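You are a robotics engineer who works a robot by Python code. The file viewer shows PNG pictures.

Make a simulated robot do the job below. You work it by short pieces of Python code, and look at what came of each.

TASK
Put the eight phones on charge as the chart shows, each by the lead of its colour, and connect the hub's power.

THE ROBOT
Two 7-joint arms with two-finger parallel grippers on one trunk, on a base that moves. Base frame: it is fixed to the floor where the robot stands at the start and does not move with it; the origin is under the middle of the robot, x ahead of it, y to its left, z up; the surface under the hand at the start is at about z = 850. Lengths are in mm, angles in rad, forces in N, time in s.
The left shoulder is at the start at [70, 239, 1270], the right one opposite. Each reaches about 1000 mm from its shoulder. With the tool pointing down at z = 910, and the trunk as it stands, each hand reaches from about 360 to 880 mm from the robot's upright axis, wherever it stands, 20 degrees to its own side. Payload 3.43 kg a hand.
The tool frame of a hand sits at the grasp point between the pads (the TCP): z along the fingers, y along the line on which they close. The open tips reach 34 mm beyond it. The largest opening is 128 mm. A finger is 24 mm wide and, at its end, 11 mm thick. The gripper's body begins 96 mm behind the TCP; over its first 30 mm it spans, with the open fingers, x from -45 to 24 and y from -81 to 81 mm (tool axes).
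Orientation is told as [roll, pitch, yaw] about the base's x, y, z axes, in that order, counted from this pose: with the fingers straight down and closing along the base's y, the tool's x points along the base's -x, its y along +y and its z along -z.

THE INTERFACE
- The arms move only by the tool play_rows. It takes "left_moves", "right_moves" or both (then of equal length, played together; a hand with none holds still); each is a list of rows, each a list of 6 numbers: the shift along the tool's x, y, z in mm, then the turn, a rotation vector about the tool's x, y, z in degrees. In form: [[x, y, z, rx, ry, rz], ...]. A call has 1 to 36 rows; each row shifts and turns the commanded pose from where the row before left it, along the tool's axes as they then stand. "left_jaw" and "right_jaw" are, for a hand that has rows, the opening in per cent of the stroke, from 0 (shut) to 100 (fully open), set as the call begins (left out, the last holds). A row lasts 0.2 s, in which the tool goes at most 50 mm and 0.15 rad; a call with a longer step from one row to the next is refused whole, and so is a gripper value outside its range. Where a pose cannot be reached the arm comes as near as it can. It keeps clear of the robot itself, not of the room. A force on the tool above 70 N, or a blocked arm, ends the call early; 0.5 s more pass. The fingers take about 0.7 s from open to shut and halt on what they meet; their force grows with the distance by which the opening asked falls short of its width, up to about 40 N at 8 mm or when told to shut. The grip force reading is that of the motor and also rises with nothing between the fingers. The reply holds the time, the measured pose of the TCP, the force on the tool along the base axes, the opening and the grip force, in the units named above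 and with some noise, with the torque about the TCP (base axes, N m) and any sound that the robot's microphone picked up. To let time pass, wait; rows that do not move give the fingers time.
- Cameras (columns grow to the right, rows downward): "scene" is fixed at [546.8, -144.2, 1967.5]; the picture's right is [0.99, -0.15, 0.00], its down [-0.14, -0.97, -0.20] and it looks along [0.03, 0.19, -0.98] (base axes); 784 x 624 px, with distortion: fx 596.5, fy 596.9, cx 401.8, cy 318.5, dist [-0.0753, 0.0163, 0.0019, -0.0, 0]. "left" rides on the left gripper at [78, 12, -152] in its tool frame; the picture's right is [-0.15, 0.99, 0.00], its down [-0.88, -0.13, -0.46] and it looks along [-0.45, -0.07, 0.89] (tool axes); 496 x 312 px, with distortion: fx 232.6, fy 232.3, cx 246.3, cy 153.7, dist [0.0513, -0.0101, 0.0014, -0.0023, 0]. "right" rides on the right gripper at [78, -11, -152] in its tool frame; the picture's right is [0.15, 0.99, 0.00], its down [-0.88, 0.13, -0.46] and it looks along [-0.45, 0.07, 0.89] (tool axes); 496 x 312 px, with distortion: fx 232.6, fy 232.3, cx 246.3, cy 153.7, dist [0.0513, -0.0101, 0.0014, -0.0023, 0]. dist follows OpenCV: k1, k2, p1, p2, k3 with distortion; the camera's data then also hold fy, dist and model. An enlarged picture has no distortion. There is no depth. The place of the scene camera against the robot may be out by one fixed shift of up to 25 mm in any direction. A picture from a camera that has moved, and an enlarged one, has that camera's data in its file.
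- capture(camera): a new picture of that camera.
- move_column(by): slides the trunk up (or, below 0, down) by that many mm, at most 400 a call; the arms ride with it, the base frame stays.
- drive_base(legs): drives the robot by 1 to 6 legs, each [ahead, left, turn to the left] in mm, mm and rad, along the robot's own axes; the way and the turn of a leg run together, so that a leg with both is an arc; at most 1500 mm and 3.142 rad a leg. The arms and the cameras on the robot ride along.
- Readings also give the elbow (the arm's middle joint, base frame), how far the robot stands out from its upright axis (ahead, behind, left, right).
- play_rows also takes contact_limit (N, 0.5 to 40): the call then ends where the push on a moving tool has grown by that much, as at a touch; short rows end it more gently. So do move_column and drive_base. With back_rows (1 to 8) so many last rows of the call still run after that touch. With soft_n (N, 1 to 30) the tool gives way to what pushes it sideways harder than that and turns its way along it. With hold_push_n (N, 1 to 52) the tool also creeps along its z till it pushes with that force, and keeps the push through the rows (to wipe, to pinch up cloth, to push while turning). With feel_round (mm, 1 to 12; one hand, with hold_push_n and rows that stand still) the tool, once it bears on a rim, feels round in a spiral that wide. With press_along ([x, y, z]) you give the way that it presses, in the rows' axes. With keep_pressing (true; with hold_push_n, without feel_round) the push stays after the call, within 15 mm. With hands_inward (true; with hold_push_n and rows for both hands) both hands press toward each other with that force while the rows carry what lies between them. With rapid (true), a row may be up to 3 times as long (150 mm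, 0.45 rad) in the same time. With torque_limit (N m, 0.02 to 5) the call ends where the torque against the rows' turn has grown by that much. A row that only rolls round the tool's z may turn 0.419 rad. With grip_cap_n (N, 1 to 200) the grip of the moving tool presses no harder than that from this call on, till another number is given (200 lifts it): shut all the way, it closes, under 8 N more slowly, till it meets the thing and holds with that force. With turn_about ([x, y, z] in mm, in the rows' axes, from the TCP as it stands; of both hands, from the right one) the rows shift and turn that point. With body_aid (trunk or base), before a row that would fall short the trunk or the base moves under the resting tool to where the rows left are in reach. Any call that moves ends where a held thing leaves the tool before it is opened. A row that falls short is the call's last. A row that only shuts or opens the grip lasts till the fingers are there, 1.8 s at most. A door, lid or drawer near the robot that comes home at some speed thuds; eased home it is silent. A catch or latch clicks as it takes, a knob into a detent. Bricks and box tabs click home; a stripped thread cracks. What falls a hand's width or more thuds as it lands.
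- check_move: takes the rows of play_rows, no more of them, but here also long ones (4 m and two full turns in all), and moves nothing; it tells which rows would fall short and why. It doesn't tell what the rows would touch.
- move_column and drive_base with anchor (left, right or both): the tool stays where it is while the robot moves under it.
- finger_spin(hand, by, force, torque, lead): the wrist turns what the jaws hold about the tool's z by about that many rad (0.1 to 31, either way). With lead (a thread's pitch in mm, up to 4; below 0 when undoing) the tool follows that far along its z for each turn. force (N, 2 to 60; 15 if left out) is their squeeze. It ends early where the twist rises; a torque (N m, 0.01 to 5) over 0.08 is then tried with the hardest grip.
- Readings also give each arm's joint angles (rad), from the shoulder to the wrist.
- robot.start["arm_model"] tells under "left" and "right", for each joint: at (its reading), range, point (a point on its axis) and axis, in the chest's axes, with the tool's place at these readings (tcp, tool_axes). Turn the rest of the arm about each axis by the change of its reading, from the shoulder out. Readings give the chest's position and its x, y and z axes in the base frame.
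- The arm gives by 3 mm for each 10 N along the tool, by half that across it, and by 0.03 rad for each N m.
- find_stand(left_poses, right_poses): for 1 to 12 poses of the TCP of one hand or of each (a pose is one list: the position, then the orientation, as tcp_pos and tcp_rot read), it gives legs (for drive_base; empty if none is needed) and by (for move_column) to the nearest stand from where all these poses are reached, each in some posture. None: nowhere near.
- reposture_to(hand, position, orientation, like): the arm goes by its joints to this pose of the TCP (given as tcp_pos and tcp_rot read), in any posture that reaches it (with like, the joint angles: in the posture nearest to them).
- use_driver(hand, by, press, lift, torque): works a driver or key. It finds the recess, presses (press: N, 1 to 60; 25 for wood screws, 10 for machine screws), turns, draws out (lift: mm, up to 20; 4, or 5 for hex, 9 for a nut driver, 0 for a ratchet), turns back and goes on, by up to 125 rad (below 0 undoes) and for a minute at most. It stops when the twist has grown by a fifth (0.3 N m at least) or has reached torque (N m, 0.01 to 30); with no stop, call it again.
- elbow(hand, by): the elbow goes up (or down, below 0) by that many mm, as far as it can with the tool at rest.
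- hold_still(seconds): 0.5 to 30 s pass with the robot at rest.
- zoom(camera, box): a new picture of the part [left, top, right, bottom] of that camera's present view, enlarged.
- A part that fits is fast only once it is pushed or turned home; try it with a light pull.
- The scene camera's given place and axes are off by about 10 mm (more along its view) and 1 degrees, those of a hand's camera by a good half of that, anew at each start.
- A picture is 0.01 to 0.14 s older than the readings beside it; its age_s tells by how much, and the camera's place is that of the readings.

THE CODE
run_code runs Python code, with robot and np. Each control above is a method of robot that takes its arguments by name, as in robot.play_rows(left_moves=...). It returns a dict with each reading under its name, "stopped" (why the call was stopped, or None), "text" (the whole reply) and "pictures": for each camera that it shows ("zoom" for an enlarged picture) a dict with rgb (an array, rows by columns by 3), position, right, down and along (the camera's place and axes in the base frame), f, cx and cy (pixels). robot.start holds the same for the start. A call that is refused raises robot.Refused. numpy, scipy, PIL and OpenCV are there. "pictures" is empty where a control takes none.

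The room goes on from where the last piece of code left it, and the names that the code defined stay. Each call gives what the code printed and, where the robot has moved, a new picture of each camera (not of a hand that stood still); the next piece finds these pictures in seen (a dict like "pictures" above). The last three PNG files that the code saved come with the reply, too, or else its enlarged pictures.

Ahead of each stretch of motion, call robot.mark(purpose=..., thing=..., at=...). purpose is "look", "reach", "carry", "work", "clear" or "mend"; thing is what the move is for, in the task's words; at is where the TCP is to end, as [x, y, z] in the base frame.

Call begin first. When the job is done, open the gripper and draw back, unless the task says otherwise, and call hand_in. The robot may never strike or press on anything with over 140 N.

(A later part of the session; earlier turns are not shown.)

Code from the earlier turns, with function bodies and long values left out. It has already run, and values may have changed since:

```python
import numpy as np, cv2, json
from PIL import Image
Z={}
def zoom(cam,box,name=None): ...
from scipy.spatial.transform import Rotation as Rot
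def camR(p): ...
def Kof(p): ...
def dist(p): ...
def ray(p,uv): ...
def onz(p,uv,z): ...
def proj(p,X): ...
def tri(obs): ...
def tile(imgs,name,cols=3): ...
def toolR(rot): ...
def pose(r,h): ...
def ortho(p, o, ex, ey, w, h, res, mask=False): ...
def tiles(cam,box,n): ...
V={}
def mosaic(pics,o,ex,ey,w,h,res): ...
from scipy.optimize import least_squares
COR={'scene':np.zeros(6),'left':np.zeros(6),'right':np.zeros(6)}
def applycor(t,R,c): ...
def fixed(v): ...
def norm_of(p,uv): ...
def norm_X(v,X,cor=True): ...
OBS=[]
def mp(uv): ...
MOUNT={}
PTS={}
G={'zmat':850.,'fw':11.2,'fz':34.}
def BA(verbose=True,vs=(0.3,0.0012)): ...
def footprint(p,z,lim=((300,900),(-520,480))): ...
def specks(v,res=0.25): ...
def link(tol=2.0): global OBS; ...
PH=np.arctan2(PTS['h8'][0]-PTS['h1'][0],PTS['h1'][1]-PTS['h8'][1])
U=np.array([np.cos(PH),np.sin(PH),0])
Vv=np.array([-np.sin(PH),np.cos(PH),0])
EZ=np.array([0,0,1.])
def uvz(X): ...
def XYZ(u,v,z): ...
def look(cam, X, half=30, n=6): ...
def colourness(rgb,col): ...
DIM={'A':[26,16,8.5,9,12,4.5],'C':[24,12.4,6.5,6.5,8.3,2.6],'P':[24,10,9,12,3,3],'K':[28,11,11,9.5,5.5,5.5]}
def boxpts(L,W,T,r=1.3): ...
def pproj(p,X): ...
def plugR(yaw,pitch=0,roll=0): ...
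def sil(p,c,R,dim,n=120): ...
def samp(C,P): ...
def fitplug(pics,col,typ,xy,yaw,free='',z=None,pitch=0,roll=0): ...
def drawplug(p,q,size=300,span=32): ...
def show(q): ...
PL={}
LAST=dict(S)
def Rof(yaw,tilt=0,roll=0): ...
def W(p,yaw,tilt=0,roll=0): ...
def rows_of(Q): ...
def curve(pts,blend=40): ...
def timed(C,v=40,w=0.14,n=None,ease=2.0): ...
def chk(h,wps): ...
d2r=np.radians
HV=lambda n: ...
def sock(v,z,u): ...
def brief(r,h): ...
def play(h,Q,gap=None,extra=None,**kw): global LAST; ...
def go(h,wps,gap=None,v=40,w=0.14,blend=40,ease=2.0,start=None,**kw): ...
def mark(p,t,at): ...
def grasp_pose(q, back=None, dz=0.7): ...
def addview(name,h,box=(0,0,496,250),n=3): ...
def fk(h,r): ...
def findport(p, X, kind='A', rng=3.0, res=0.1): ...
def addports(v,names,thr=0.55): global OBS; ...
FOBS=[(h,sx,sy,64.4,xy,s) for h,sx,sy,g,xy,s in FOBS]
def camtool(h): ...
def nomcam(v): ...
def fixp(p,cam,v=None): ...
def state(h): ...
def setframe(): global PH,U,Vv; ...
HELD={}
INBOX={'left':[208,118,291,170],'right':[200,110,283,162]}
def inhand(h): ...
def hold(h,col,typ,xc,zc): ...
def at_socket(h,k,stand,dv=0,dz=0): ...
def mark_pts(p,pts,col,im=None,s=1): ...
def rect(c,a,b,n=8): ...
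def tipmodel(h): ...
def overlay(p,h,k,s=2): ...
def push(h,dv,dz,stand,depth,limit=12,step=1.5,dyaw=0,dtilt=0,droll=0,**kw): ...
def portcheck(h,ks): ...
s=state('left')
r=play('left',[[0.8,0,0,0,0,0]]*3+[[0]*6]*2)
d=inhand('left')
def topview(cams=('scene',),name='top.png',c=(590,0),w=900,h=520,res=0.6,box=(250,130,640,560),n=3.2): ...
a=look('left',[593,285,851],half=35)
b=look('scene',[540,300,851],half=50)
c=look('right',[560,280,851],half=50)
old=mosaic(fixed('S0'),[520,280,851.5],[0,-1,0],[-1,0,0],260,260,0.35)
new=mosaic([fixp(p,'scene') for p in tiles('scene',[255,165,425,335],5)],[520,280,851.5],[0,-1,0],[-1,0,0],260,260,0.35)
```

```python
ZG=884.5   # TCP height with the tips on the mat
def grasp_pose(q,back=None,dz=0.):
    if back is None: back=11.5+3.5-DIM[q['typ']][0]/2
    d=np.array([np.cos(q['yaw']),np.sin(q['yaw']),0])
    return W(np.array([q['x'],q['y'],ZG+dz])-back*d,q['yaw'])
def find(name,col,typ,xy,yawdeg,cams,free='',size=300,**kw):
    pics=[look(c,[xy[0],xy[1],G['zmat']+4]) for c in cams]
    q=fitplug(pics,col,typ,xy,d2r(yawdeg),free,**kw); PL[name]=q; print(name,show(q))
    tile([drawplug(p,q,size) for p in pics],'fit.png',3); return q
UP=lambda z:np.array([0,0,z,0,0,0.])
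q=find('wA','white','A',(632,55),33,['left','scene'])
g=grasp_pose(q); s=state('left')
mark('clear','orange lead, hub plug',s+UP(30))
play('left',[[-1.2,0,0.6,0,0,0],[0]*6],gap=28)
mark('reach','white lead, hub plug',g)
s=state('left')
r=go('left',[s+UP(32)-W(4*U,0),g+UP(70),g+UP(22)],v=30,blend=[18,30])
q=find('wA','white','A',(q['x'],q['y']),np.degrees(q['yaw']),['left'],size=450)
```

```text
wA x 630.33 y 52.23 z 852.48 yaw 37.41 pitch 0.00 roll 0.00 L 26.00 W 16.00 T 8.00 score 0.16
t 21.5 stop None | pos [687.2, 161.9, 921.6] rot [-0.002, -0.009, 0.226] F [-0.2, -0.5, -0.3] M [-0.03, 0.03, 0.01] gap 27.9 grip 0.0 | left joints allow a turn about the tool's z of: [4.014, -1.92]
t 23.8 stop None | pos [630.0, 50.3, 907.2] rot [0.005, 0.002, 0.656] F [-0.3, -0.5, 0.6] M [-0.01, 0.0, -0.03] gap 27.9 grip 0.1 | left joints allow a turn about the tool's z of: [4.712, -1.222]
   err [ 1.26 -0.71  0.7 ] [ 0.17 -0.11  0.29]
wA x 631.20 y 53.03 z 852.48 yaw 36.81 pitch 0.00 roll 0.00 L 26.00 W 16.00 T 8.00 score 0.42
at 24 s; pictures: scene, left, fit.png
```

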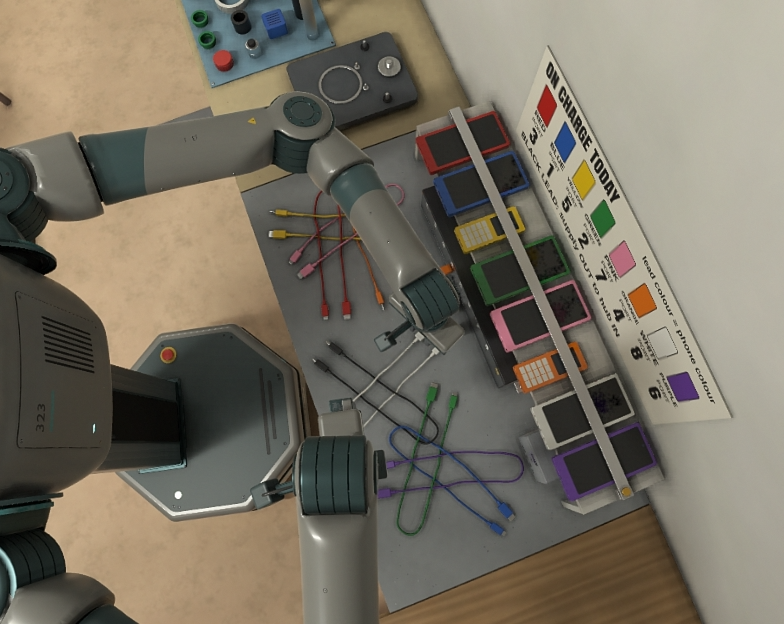

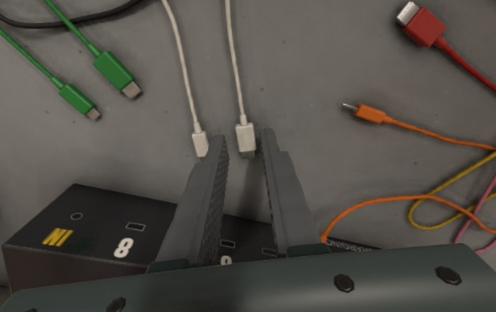

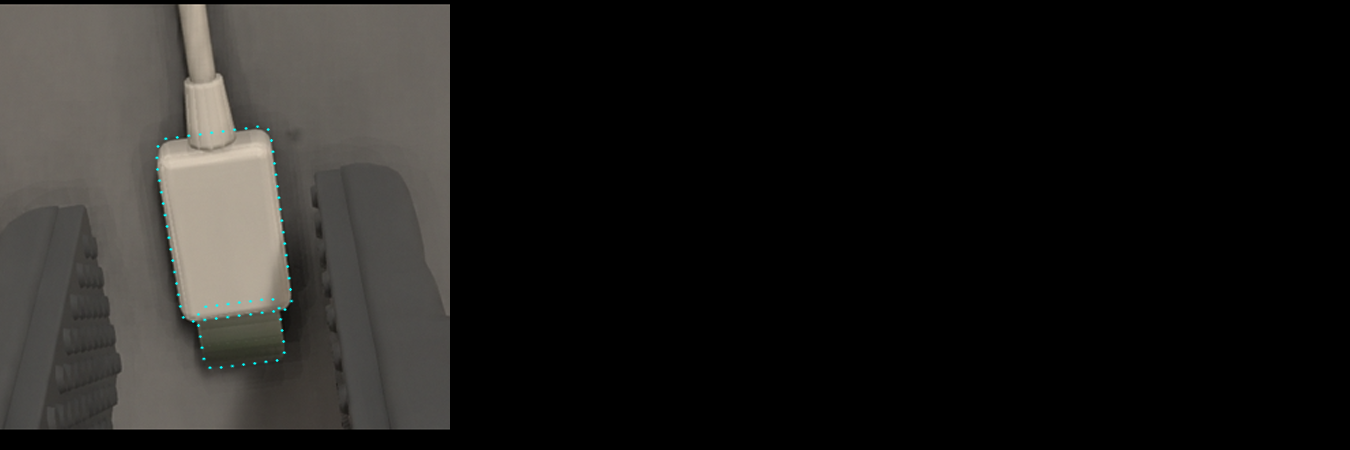

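```python
def descend(h,g,gap=None,limit=2.5,over=2.0):
    s=state(h); hgt=s[2]-g[2]
    Q=timed(curve([s,g+UP(min(12,hgt*0.55)),g+UP(3.2)],8),v=5,ease=0.01)
    Q=np.vstack([Q]+[g+UP(z) for z in np.arange(1.8,-over-0.01,-0.75)])
    return play(h,Q,gap=gap,contact_limit=limit)
def grip(h,q,z=None):
    # measure the plug once more between the open fingers, then shut
    p=look(h,[q['x'],q['y'],q['z']]); q2=fitplug([p],q['col'],q['typ'],(q['x'],q['y']),q['yaw'],z=q['z'],pitch=q['pitch'],roll=q['roll'])
    t,R=pose(LAST,h); c=R.T@(np.array([q2['x'],q2['y'],q2['z']])-t); print('before grip',show(q2),'in tool',c)
    play(h,[[0]*6],gap=0)
    zc=LAST[h+'_tcp_pos'][2]-q['z']
    hold(h,q['col'],q['typ'],c[0],c[2]); HELD[h]['z0']=LAST[h+'_tcp_pos'][2]
    im=cv2.resize(HELD[h]['ref']['rgb'],None,fx=1.5,fy=1.5); mark_pts(HELD[h]['ref'],tipmodel(h)[1],(0,255,255),im,1.5)
    tile([drawplug(p,q2,468),im],'fit.png',2)
descend('left',grasp_pose(q))
grip('left',q)
```

```text
t 26.5 stop stopped in row 10 (left hand): the force on the tool changed by as much as was asked; the commanded pose now lies on the row's line, as far along as the tool got | pos [630.8, 51.2, 884.4] rot [0.001, -0.002, 0.646] F [-0.2, 0.1, -0.6] M [0.01, 0.02, 0.01] gap 27.9 grip 0.1 | left joints allow a turn about the tool's z of: [4.712, -1.396] / stopped in row 10 (left hand): the force on the tool changed by as much as was asked; the commanded pose now lies on the row's line, as far along as the tool got
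   err [ 1.2  -0.63  1.85] [0.21 0.11 0.06]
before grip x 632.85 y 52.92 z 852.48 yaw 36.85 pitch 0.00 roll 0.00 L 26.00 W 16.00 T 8.00 score 0.52 in tool [-2.61  0.11 31.93]
t 27.1 stop None | pos [630.9, 50.7, 884.4] rot [0.002, -0.002, 0.646] F [-0.1, -0.1, 0.1] M [0.01, 0.0, -0.02] gap 14.8 grip 39.6 | left joints allow a turn about the tool's z of: [4.712, -1.396] / left_mean force: [0.26, 0.36, 0.12]
at 27 s; pictures: scene, left, fit.png
```

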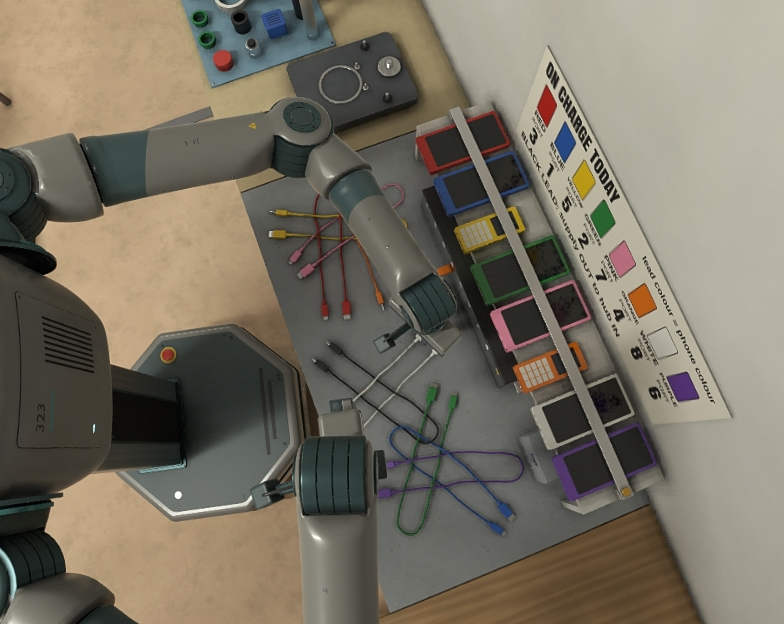

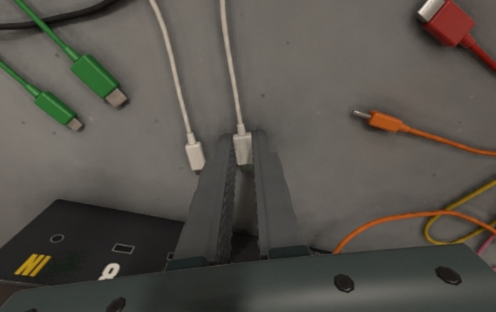

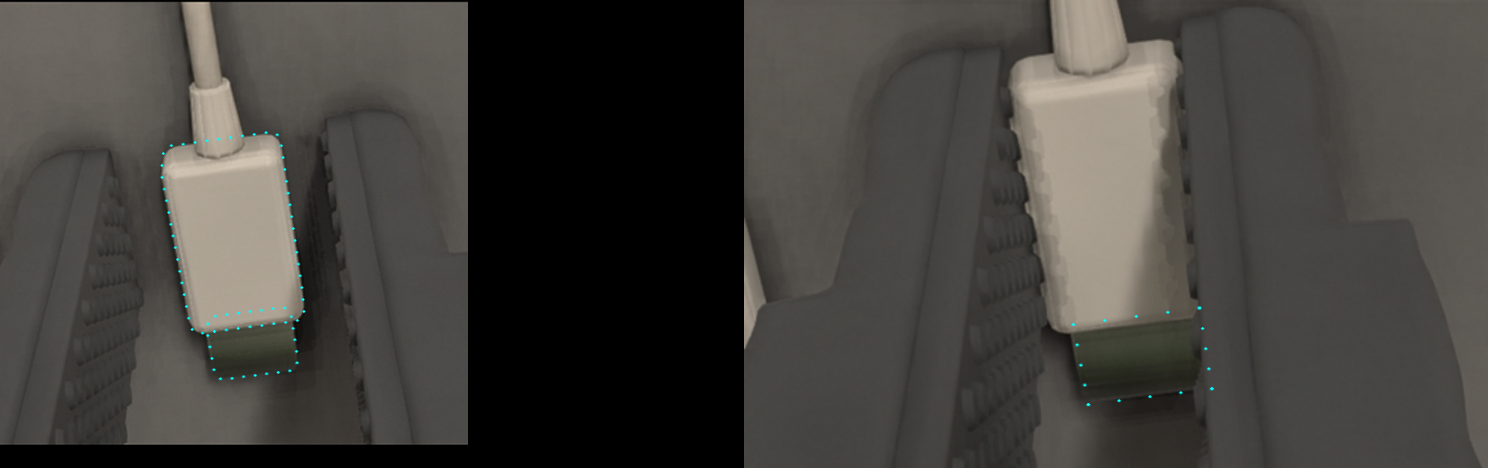

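```python
YOFF={'left':-0.35,'right':0.}
HELD['left']['tip'][1]=YOFF['left']
def kind_of(k): return 'K' if k in('IN','OUT') else 'A' if k[0]=='h' else 'P' if k in('yellow','orange') else 'C'
def resect(h,ks,thr=0.8,verbose=True):
    obs=[]
    for k in ks:
        try: p=look(h,PTS[k],half=10)
        except Exception as e: continue
        r=findport(p,PTS[k],kind_of(k),rng=4)
        if r and r[1]>thr: obs.append((k,p,pproj(p,r[0][None])[0]))
    def res(x):
        out=[]
        for k,p,uv in obs:
            q=dict(p); t=np.array(LAST[h+'_tcp_pos']); Rr=Rot.from_rotvec(x[3:]).as_matrix()
            q['position']=t+x[:3]+Rr@(p['position']-t); q['right'],q['down'],q['along']=(Rr@camR(p)).T
            out+=list((pproj(q,PTS[k][None])[0]-uv)/(p['f']*0.0004))
        return np.r_[out,x[:3]/np.array([0.8,0.8,0.4]),x[3:]/0.0018]
    x=least_squares(res,np.zeros(6),x_scale=[1,1,1,.002,.002,.002],loss='soft_l1',f_scale=2).x
    if verbose: print('resect',[o[0] for o in obs],'shift',uvz(x[:3]),'rot',np.degrees(x[3:]),'res',np.abs(res(x)[:-6]).max() if obs else 0)
    return x
def withcor(p,h,x):
    q=dict(p); t=np.array(LAST[h+'_tcp_pos']); Rr=Rot.from_rotvec(x[3:]).as_matrix()
    q['position']=t+x[:3]+Rr@(p['position']-t); q['right'],q['down'],q['along']=(Rr@camR(p)).T; return q
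def align(h,k,ks):
    x=resect(h,ks); t,R=pose(LAST,h); Rr=Rot.from_rotvec(x[3:]).as_matrix()
    c=t+x[:3]+Rr@R@HELD[h]['tip']; e=uvz(c-PTS[k]); s=state(h)
    print('tip-socket',e,'raw',uvz(t+R@HELD[h]['tip']-PTS[k]),'lift',t[2]-HELD[h]['z0'],'yaw,tilt,roll err',np.degrees([s[3]-PH,s[4]-HELD[h]['tilt'],s[5]]))
    b=INBOX[h]; p=fixp(zoom(h,[b[0],b[1]+10,b[2],b[3]+10]),h); S_=1.6
    im=cv2.resize(p['rgb'],None,fx=S_,fy=S_,interpolation=cv2.INTER_CUBIC); im=np.clip(255*(im/255.)**0.7,0,255).astype(np.uint8)
    w,hh={'A':(14,6.5),'C':(10.3,4.7),'K':(7.5,7.5),'P':(5.2,5.2)}[HELD[h]['typ']]
    mark_pts(withcor(p,h,x),rect(PTS[k],Vv*w/2,EZ*hh/2,4),(0,255,0),im,S_); mark_pts(p,tipmodel(h)[1],(0,255,255),im,S_)
    now=inhand(h)['rgb']; ref=HELD[h]['ref']['rgb']
    cmp_=np.hstack([ref[:,150:350],now[:,150:350]]); cmp_=cv2.resize(cmp_,None,fx=S_,fy=S_,interpolation=cv2.INTER_CUBIC)
    Image.fromarray(np.hstack([im,cmp_[:im.shape[0]]])).save('align.png'); return e
def carry(h,k,via=(),lift=30,stand=7,v=25,blend=25,pre=30):
    s=state(h); return go(h,[s+UP(lift)]+list(via)+[at_socket(h,k,pre),at_socket(h,k,stand)],v=v,w=0.13,blend=blend)
mark('carry','white lead to hub port 8',at_socket('left','h8',-9))
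r=carry('left','h8')
e=align('left','h8',['h5','h6','h7','IN','OUT','h3'])
```

```text
t 29.3 stop None | pos [707.9, -6.3, 922.0] rot [-0.001, -0.003, 0.229] F [-0.3, 0.3, 0.0] M [0.0, -0.01, -0.03] gap 14.4 grip 39.6 | left joints allow a turn about the tool's z of: [4.189, -1.92]
   err [-1.01 -0.5  -0.37] [ 0.1   0.06 -0.06]
resect ['h5', 'h6', 'h7'] shift [-0.53  0.63 -0.43] rot [-0.05  0.01 -0.02] res 0.5113209157925336
tip-socket [-8.61  0.36 -0.79] raw [-8.07 -0.24 -0.35] lift 37.60000000000002 yaw,tilt,roll err [ 0.1   0.06 -0.06]
at 29 s; pictures: scene, left, align.png
```

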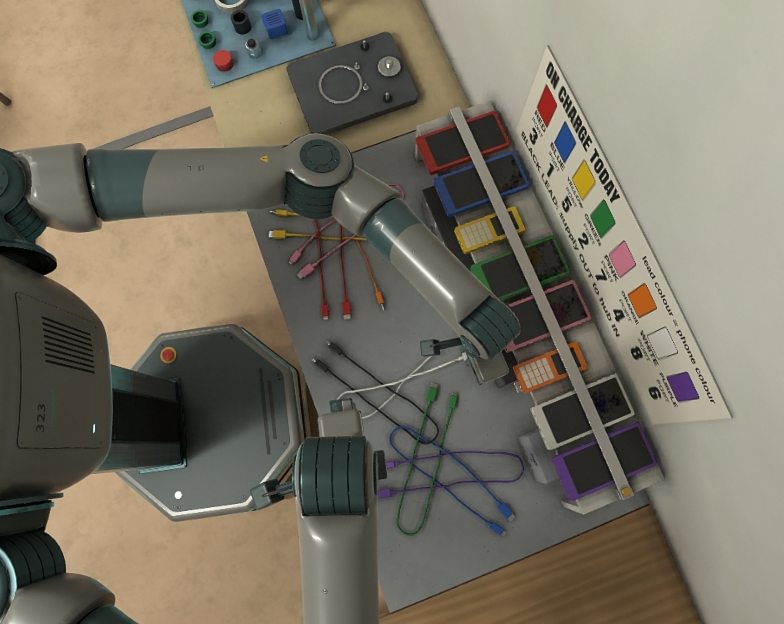

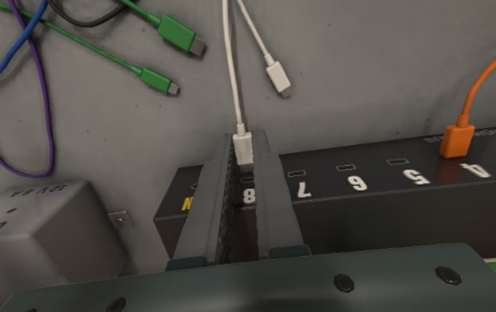

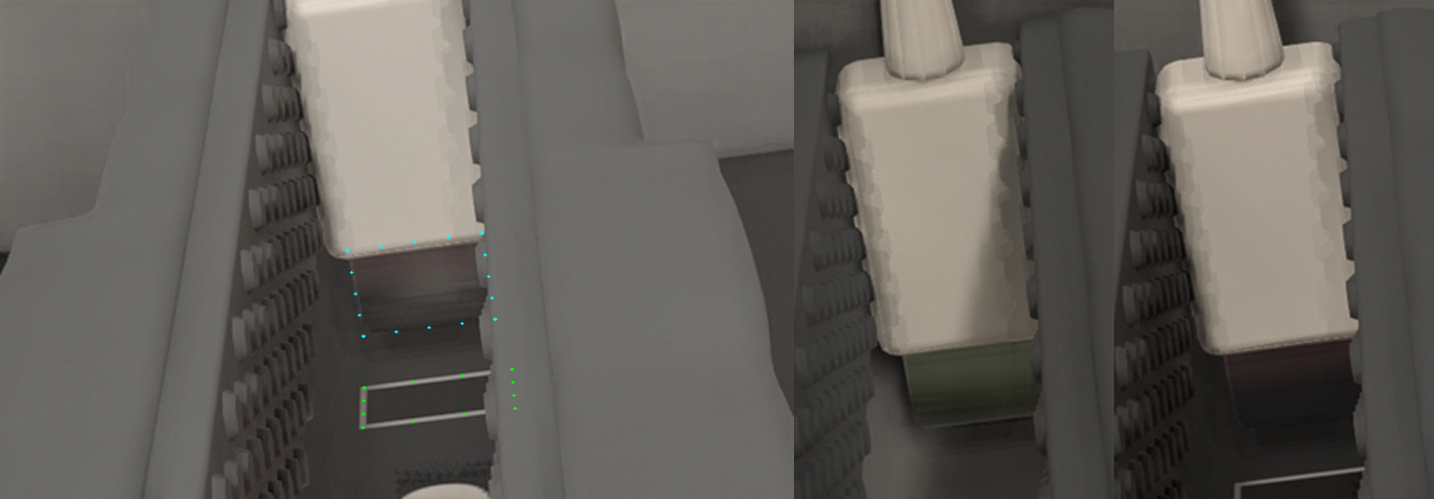

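```python
def seatpic(h,name='seat.png',extra=()):
    p=inhand(h); ims=[np.clip(255*(cv2.resize(x[:,110:390],None,fx=1.7,fy=1.7,interpolation=cv2.INTER_CUBIC)/255.)**0.7,0,255).astype(np.uint8) for x in [HELD[h]['ref']['rgb']]+list(extra)+[p['rgb']]]
    tile(ims,name,len(ims)); return p['rgb']
mark('work','white lead into hub port 8',at_socket('left','h8',-9))
r=push('left',-0.3,0.3,8.6,9+5.5,limit=20)
a=seatpic('left')
```

```text
t 32.3 stop None | pos [726.1, -3.3, 921.5] rot [0.002, 0.013, 0.227] F [-11.6, -0.6, -2.6] M [-0.03, 0.38, 0.01] gap 14.4 grip 40.4 | left joints allow a turn about the tool's z of: [4.014, -1.92] / heard: snap
   err [-4.37 -1.91 -0.8 ] [-0.11 -0.92  0.17]
   moved [18.41 -1.18 -0.5 ] F [-11.44   2.03  -2.6 ]
at 32 s; pictures: scene, left, seat.png
```

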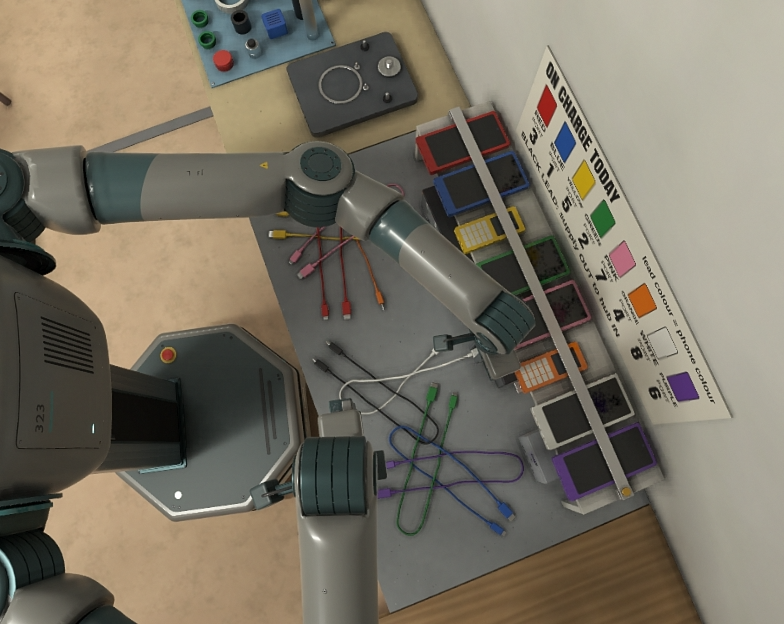

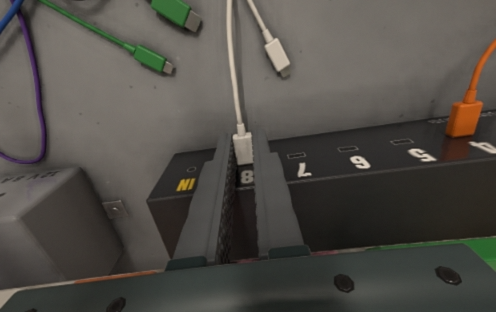

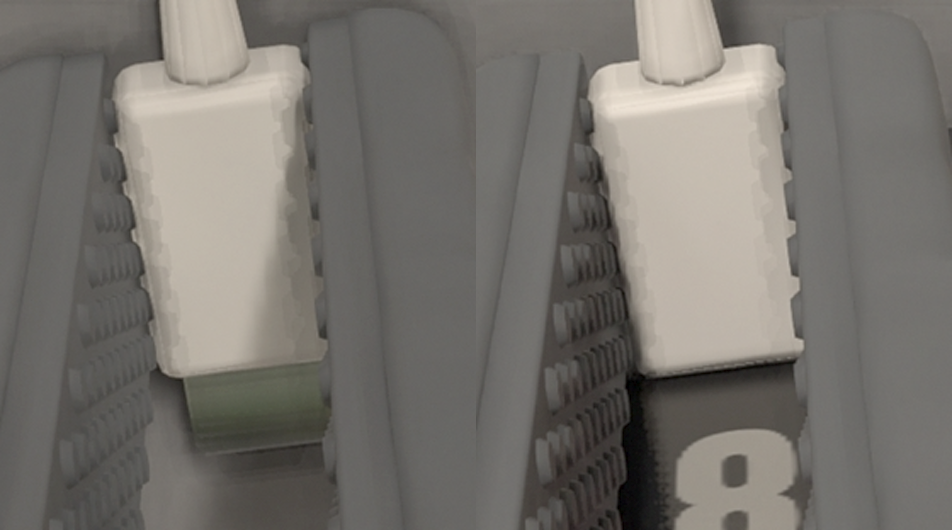

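```python
def tug(h,back=6.3):
    s=state(h); k=back/6.3
    r=play(h,[[2.2*k,0,0,0,0,0],[2.0*k,0,0,0,0,0],[1.3*k,0,0,0,0,0],[0.8*k,0,0,0,0,0]]+[[0]*6]*2)
    F=uvz(np.array(r.get(h+'_mean force',r[h+'_force']))); print('   moved',uvz(state(h)[:3]-s[:3]),'pull',F); return F[0]
tug('left'); seatpic('left',extra=[a]);
q=find('pA','pink','A',(426,211),-152,['scene','right'])
```

```text
t 33.6 stop None | pos [725.7, -3.3, 921.3] rot [-0.002, -0.001, 0.228] F [2.3, 0.1, -2.4] M [-0.01, 0.03, 0.0] gap 14.4 grip 40.3 | left joints allow a turn about the tool's z of: [4.014, -1.92] / left_mean force: [0.28, -0.79, -2.37]
   moved [-0.39  0.09 -0.2 ] pull [ 0.09 -0.83 -2.37]
pA x 425.90 y 210.32 z 852.48 yaw -147.21 pitch 0.00 roll 0.00 L 26.00 W 16.00 T 8.00 score 0.24
at 34 s; pictures: scene, seat.png, fit.png
```

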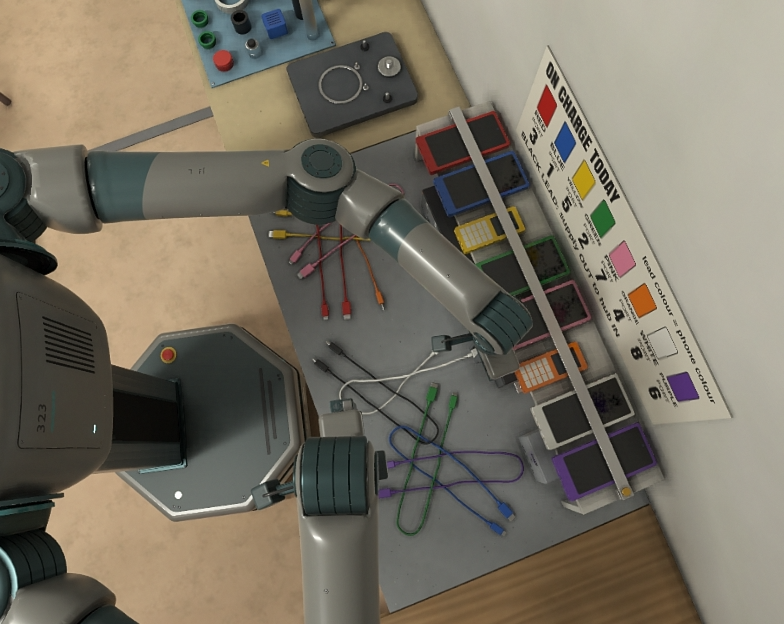

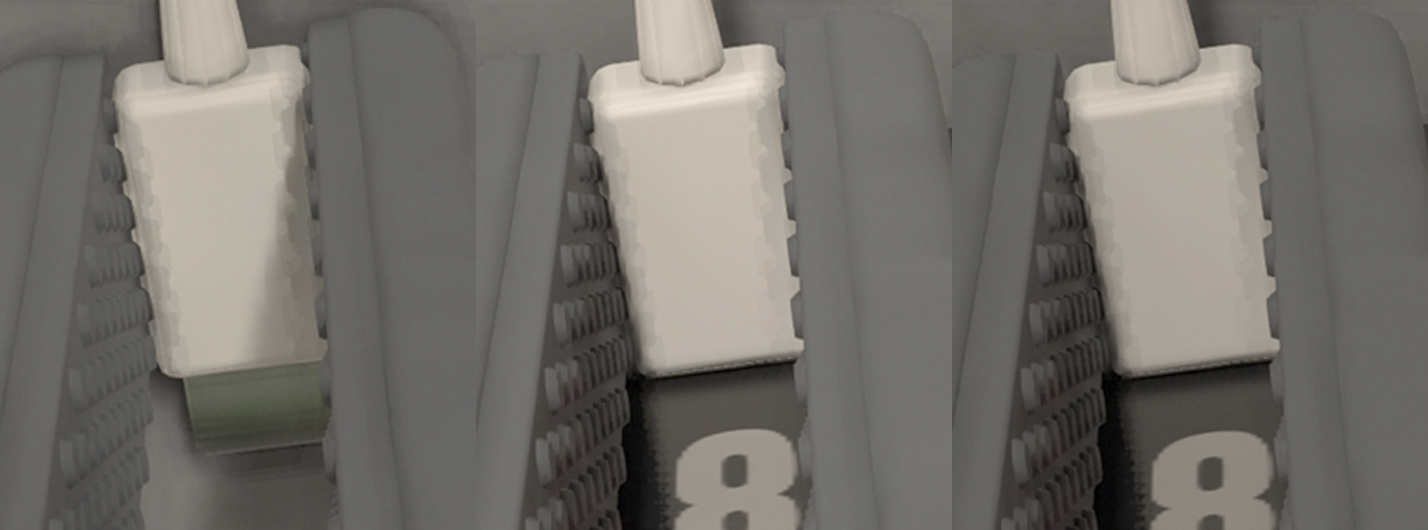

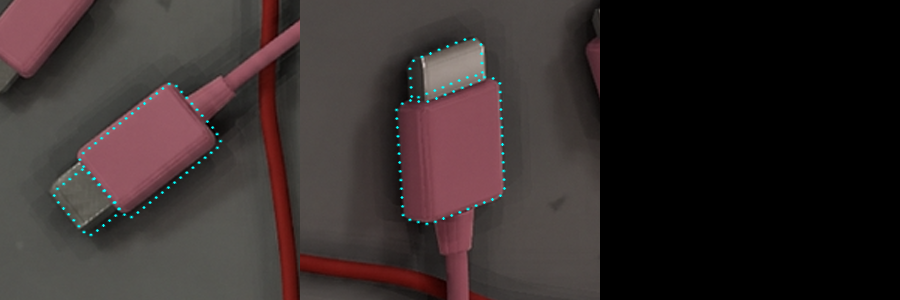

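```python
def release(h,gap,thing):
    mark('clear',thing,state(h)+UP(30))
    play(h,[[-0.8,0,0.4,0,0,0],[0]*6],gap=gap)
qw=find('wS','white','C',(658,20),35,['left'])
g=grasp_pose(PL['pA'],back=1.2)
release('left',26,'white lead, hub plug')
mark('reach','pink lead, hub plug',g)
s=state('left')
m=s+UP(70)-W(50*U,0.3)
r=go('left',[s+UP(32)-W(4*U,0),m,g+UP(90),g+UP(22)],v=35,blend=[15,30,50])
g=grasp_pose(qw)
mark('reach','white lead, phone plug',g)
r=go('right',[g+UP(110),g+UP(22)],gap=26,v=40,blend=60)
```

```text
wS x 657.50 y 18.71 z 851.98 yaw 36.36 pitch 0.00 roll 0.00 L 24.00 W 12.50 T 7.00 score 0.29
t 35.1 stop None | pos [724.8, 0.3, 921.7] rot [-0.002, -0.001, 0.228] F [-0.2, -0.1, -0.2] M [0.0, -0.03, 0.0] gap 25.8 grip 0.1 | left joints allow a turn about the tool's z of: [4.014, -1.92]
t 41.2 stop None | pos [426.7, 209.6, 905.2] rot [0.002, -0.002, -2.572] F [-0.3, 0.3, -0.8] M [0.01, -0.01, -0.01] gap 25.8 grip 0.0 | left joints allow a turn about the tool's z of: [1.92, -4.189]
   err [-0.21 -1.37 -1.3 ] [-0.16  0.11  0.11]
t 44.9 stop None | pos [654.3, 16.3, 906.3] rot [-0.002, 0.003, 0.632] F [-0.3, 0.0, -0.8] M [0.02, 0.01, -0.04] gap 25.9 grip 0.1 | right joints allow a turn about the tool's z of: [5.934, -0.349]
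   err [-0.78 -0.63 -0.2 ] [-0.15 -0.17 -0.11]
at 45 s; pictures: scene, right, left, fit.png
```

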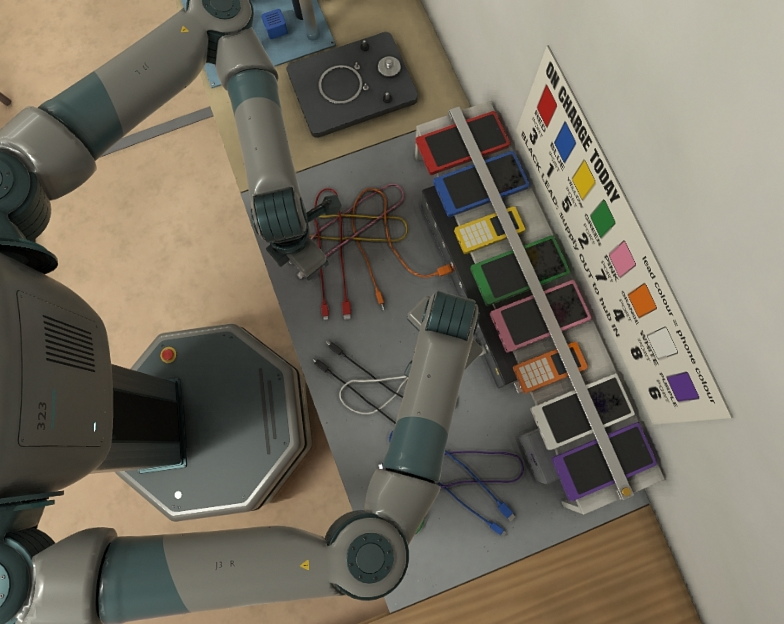

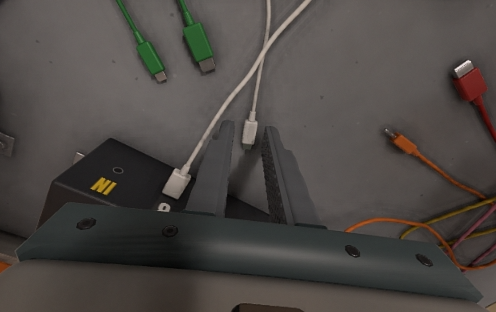

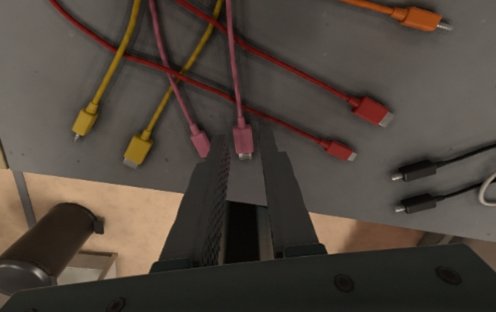

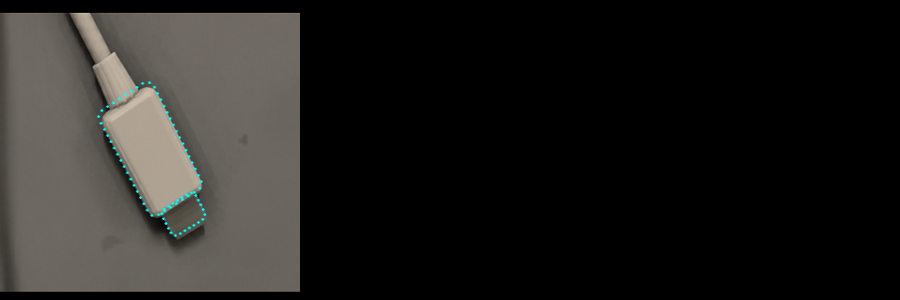

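```python
addview('R1','right',box=(0,0,496,220)); addview('L4','left',box=(0,0,496,200))
link(2.5); addports('R1',['IN'],0.7); r1=BA(False,vs=(0.5,0.002)); link(1.2); r1=BA(vs=(0.5,0.002)); setframe()
print({v:sum(o[0]==v for o in OBS) for v in V})
p=zoom('right',[205,105,301,165],'rf3')
Image.fromarray(cv2.resize(p['rgb'],None,fx=3,fy=3,interpolation=cv2.INTER_CUBIC)).save('t.png')
q=find('wS','white','C',(657.5,18.7),36,['right'],free='L W',size=450)
```

```text
mount diff [ 0. -0. -0.] [0. 0. 0.]
16 specks
mount diff [ 0.  0. -0.] [0. 0. 0.]
12 specks
linked 84
R1 IN [ 720.99 -213.37  890.23] 0.84
linked 84
scene [ 14.34  -1.9  -16.73] [ 0.55  0.04 -0.21] sd [1.14 0.86 1.11] [0.04 0.06 0.07]
left [ 1.5  -9.14  6.46] [-0.28  0.39  0.06] sd [0.19 0.31 0.57] [0.06 0.05 0.08]
right [-3.03 -1.11 -6.99] [-0.35  0.23 -0.13] sd [0.36 0.4  0.62] [0.08 0.08 0.09]
{'zmat': 848.66, 'fw': 11.52, 'fz': 33.99} [0.68 0.12 0.5 ]
n 356 median 0.24850620180681432 >3: 0 finger [ 0.28 -0.47  0.4   0.09  0.37  0.44  0.23 -0.83  0.47 -0.82 -0.21  0.78  0.25 -0.94 -0.84  0.81  1.2   0.19 -1.01  0.87]
L0 [-0.78  0.21 -0.34] [-0.03 -0.09  0.  ]
L1 [ 0.18 -0.43  0.35] [ 0.03 -0.13  0.03]
L2 [-0.46 -0.58 -0.17] [ 0.11  0.01 -0.08]
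L3 [-0.35 -0.04 -0.57] [ 0.    0.04 -0.04]
L4 [ 0.22 -0.38  0.27] [ 0.08 -0.05  0.08]
R0 [ 0.78 -0.03 -0.13] [-0.06 -0.01 -0.  ]
R1 [-0.62  0.18  0.06] [ 0.02  0.05 -0.01]
{'S0': 103, 'L0': 86, 'R0': 85, 'L1': 19, 'L2': 16, 'L3': 19, 'R1': 16, 'L4': 12}
wS x 656.70 y 20.57 z 852.16 yaw 36.44 pitch 0.00 roll 0.00 L 23.35 W 12.12 T 7.00 score 0.44
at 45 s; pictures: t.png, fit.png
```

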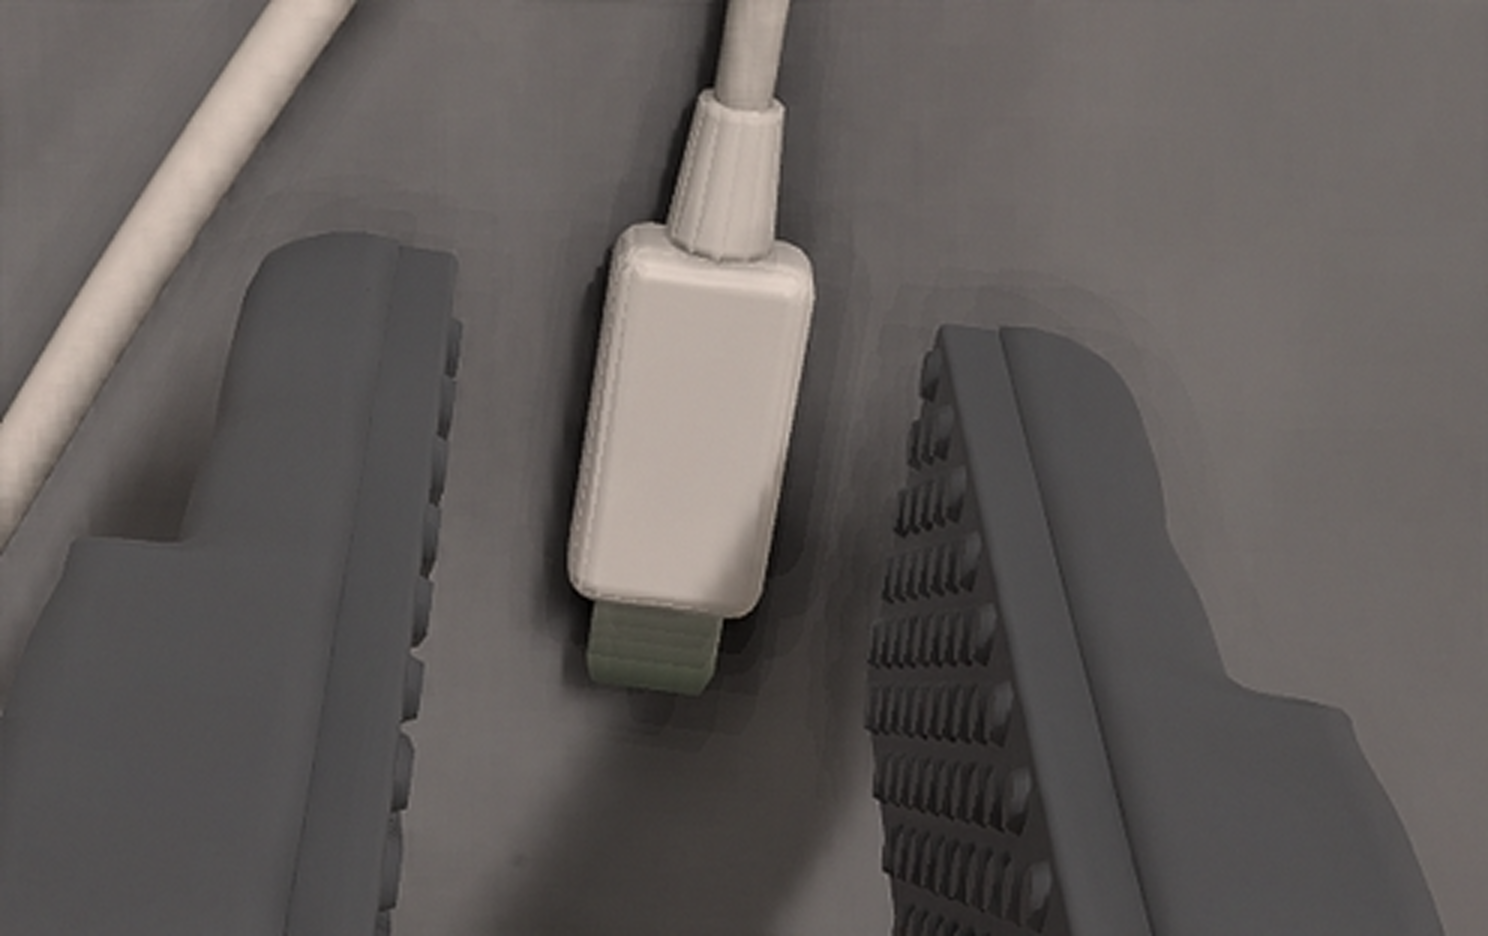

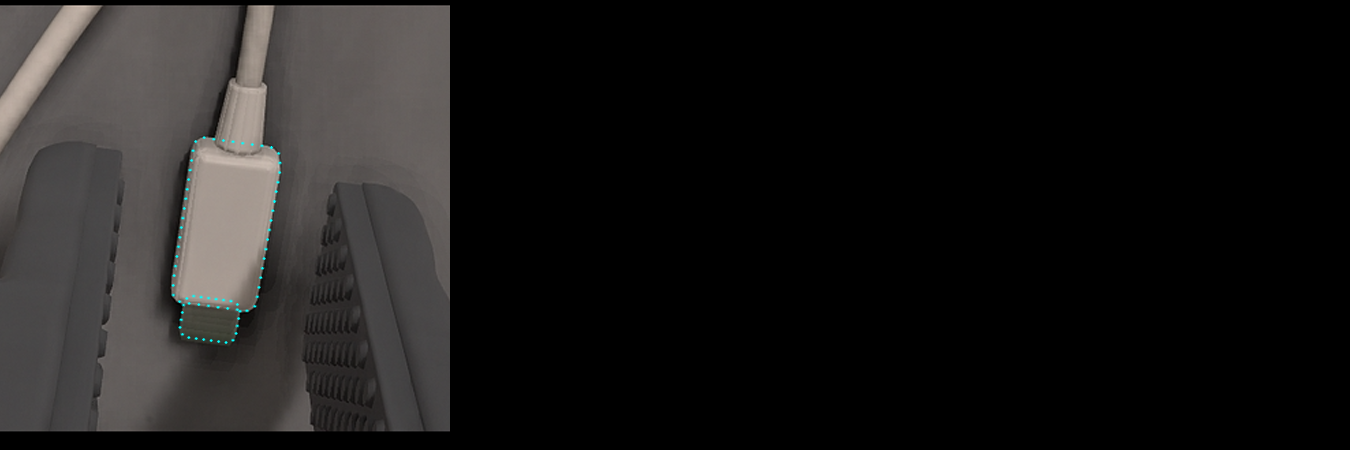

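```python
for uv,sy in(((459,254),-1),((941,324),1)):
    xy=norm_of(Z['rf3'],(np.array(uv)+0.5)/3-0.5); t,R=applycor(*MOUNT['right'],COR['right']); d=R@np.r_[xy,1]; print(t+d*(34-t[2])/d[2])
    FOBS.append(('right',1,sy,13.45,xy,1/1200))
r1=BA(False,vs=(0.5,0.002)); setframe()
PHN=['red','blue','yellow','green','pink','orange','white','purple']
for k in ['blue','yellow','green','pink']: print(k,uvz(PTS[k]))
v0=uvz(PTS['blue'])[1]
for i,k in enumerate(PHN):
    if k not in PTS: PTS[k]=XYZ(736.3,v0-88.05*(i-1),979.8)
rows=[]
for v in ['S0','L0','R0']:
    ims=[]
    for k in PHN:
        c=XYZ(736.3,v0-88.05*(PHN.index(k)-1),979.8)
        im=mosaic(fixed(v),c,-Vv,-EZ,18,18,0.09); cv2.line(im,(100,0),(100,199),(0,255,0),1); cv2.line(im,(0,100),(199,100),(0,255,0),1); ims.append(im)
    rows.append(np.hstack(ims))
Image.fromarray(np.vstack(rows)).save('t.png')
```

```text
[ 11.43 -13.74  34.  ]
[11.38 13.54 34.  ]
blue [735.92 107.86 979.91]
yellow [735.84  19.94 980.09]
green [736.13 -67.99 979.07]
pink [ 735.97 -156.12  979.72]
at 45 s; pictures: t.png
```

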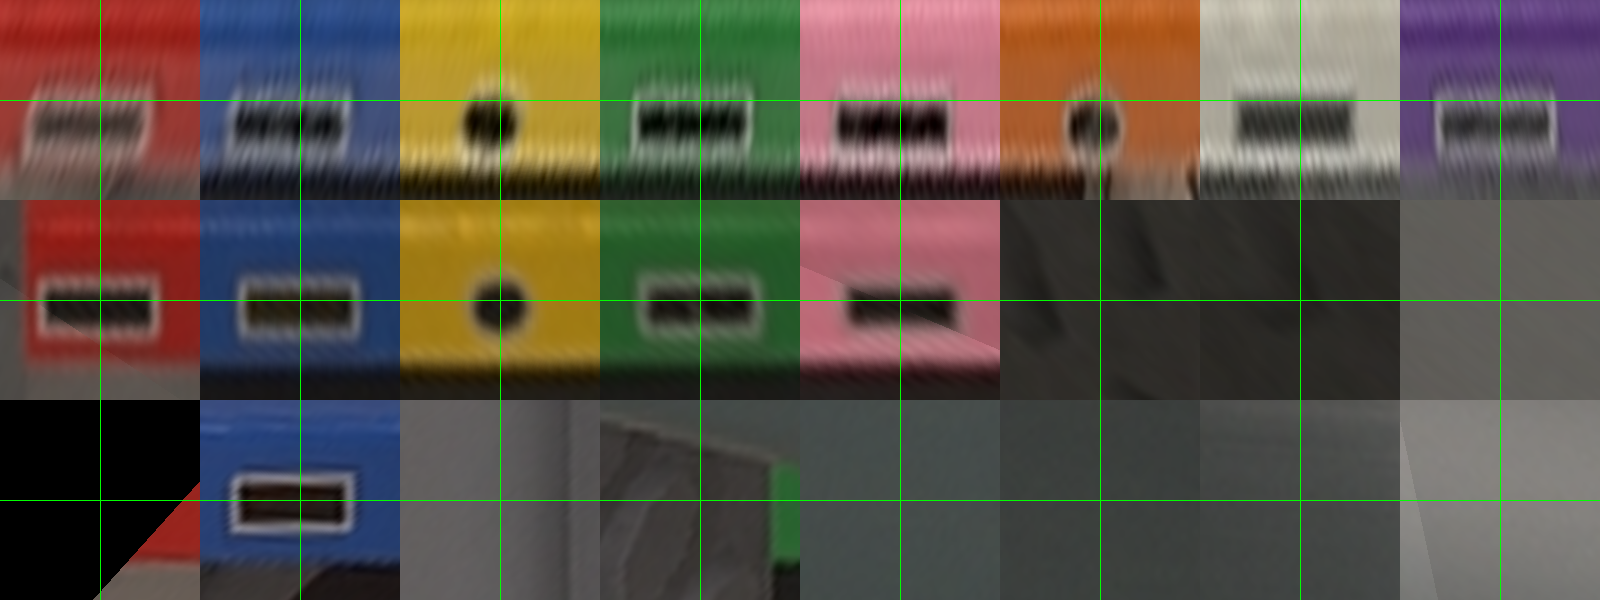

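```python
def findport(p,X,kind='A',rng=3.,res=0.1):
    w,h={'A':(14.0,6.5),'C':(10.3,4.7),'K':(7.5,7.5),'P':(5.4,5.4)}[kind]
    im,m=ortho(p,X,-Vv,-EZ,w+2*rng+6,h+2*rng+6,res,True)
    if not m.all(): return None
    pad=4 if kind in'AK' else 1.2
    g=im.astype(np.float32).min(2) if kind in'AK' else im.astype(np.float32).mean(2)
    nx,ny=int((w+pad)/res)|1,int((h+pad)/res)|1
    xx,yy=np.meshgrid((np.arange(nx)-nx//2)*res,(np.arange(ny)-ny//2)*res)
    dd=np.hypot(xx,yy)-w/2 if kind in'KP' else np.maximum(np.abs(xx)-w/2,np.abs(yy)-h/2)
    Ts=[np.exp(-(dd/0.45)**2)] if kind=='A' else [np.exp(-(dd/0.45)**2),1/(1+np.exp(-(dd+0.45)/0.15))] if kind=='K' else [np.maximum(np.exp(-(dd/0.45)**2),a/(1+np.exp(-(dd+0.45)/0.15))) for a in (0.4,1.)]
    c=max([cv2.matchTemplate(g,T.astype(np.float32),cv2.TM_CCOEFF_NORMED) for T in Ts],key=lambda c:c.max()); y,x=np.unravel_index(c.argmax(),c.shape)
    return X-Vv*((x+nx//2)-(g.shape[1]-1)/2)*res-EZ*((y+ny//2)-(g.shape[0]-1)/2)*res,float(c.max())
for i,k in enumerate(PHN): PTS[k]=XYZ(735.9,v0-88.0*(i-1),979.7)
OBS=[o for o in OBS if o[1] not in PHN]
addports('S0',PHN[:5],0.6); addports('L0',PHN[:5],0.7); addports('R0',['blue'],0.7); addports('R0',['OUT'],0.7); addports('S0',['OUT'],0.6)
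r1=BA(False,vs=(0.5,0.002)); setframe()
for k in PHN+['h1','h8','IN','OUT']: print(k,uvz(PTS[k]))
print(G['zmat'])
for k in PHN[5:]:
    for p in fixed('S0'):
        r=findport(p,PTS[k],kind_of(k))
        if r: print(k,uvz(r[0]),r[1])
```

```text
S0 red [735.9  196.16 979.35] 0.83
S0 blue [735.9  108.16 979.25] 0.85
S0 yellow [735.9   20.16 979.4 ] 0.94
S0 green [735.9  -67.84 979.55] 0.85
S0 pink [ 735.9  -155.84  979.35] 0.91
L0 red [735.9  195.86 979.95] 0.9
L0 blue [735.9  107.96 979.65] 0.89
L0 yellow [735.9   19.96 979.8 ] 0.98
L0 green [735.9  -67.94 979.85] 0.86
L0 pink [ 735.9  -155.94  979.85] 0.95
R0 blue [735.9  108.16 979.85] 0.93
R0 OUT [ 720.78 -381.63  890.37] 0.97
S0 OUT [ 720.78 -381.63  890.77] 0.95
red [735.71 195.79 980.2 ]
blue [735.7  107.93 980.01]
yellow [735.76  20.   979.99]
green [735.81 -67.91 979.94]
pink [ 735.78 -155.89  979.94]
orange [ 735.9  -244.14  979.7 ]
white [ 735.9  -332.14  979.7 ]
purple [ 735.9  -420.14  979.7 ]
h1 [720.79 127.89 890.49]
h8 [ 720.82 -165.88  890.61]
IN [ 720.78 -213.77  890.63]
OUT [ 720.88 -381.68  890.24]
848.6231801642951
orange [ 735.9  -243.74  979.3 ] 0.8933280110359192
white [ 735.9  -331.84  979.65] 0.9386605620384216
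white [ 735.9  -331.84  979.55] 0.9270813465118408
purple [ 735.9  -419.84  979.35] 0.818687379360199
purple [ 735.9  -419.84  979.25] 0.8129528760910034
at 45 s; pictures: none, as the robot has not moved
```

```python
for i,k in enumerate(PHN): PTS[k]=XYZ(735.8,195.85-87.95*i,979.85)
PTS['OUT']=XYZ(720.8,-381.65,890.55)
DIM['C']=[23.7,12.3,6.8,6.6,8.3,2.6]
YOFF['right']=-0.1
INBOX['right']=[208,120,291,172]
q=find('wS','white','C',(656.7,20.5),36.4,['right'])
descend('right',grasp_pose(q),gap=21)
grip('right',q)
```

```text
wS x 656.64 y 20.60 z 852.02 yaw 36.55 pitch 0.00 roll 0.00 L 23.70 W 12.30 T 6.80 score 0.43
t 47.2 stop None | pos [655.2, 17.7, 884.8] rot [0.005, 0.001, 0.639] F [-1.0, 0.0, 0.8] M [0.01, 0.0, -0.04] gap 20.9 grip 0.0 | right joints allow a turn about the tool's z of: [6.109, -0.349]
   err [ 1.09 -1.03  2.25] [ 0.06 -0.06  0.29]
before grip x 658.55 y 20.46 z 852.02 yaw 36.49 pitch 0.00 roll 0.00 L 23.70 W 12.30 T 6.80 score 0.47 in tool [-4.37  0.05 32.77]
t 47.7 stop None | pos [654.8, 18.0, 884.9] rot [-0.003, -0.005, 0.641] F [0.6, -0.7, -0.2] M [-0.04, -0.01, -0.02] gap 11.4 grip 40.6 | right joints allow a turn about the tool's z of: [6.109, -0.349] / right_mean force: [0.22, -0.22, 0.63]
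at 48 s; pictures: scene, right, fit.png
```

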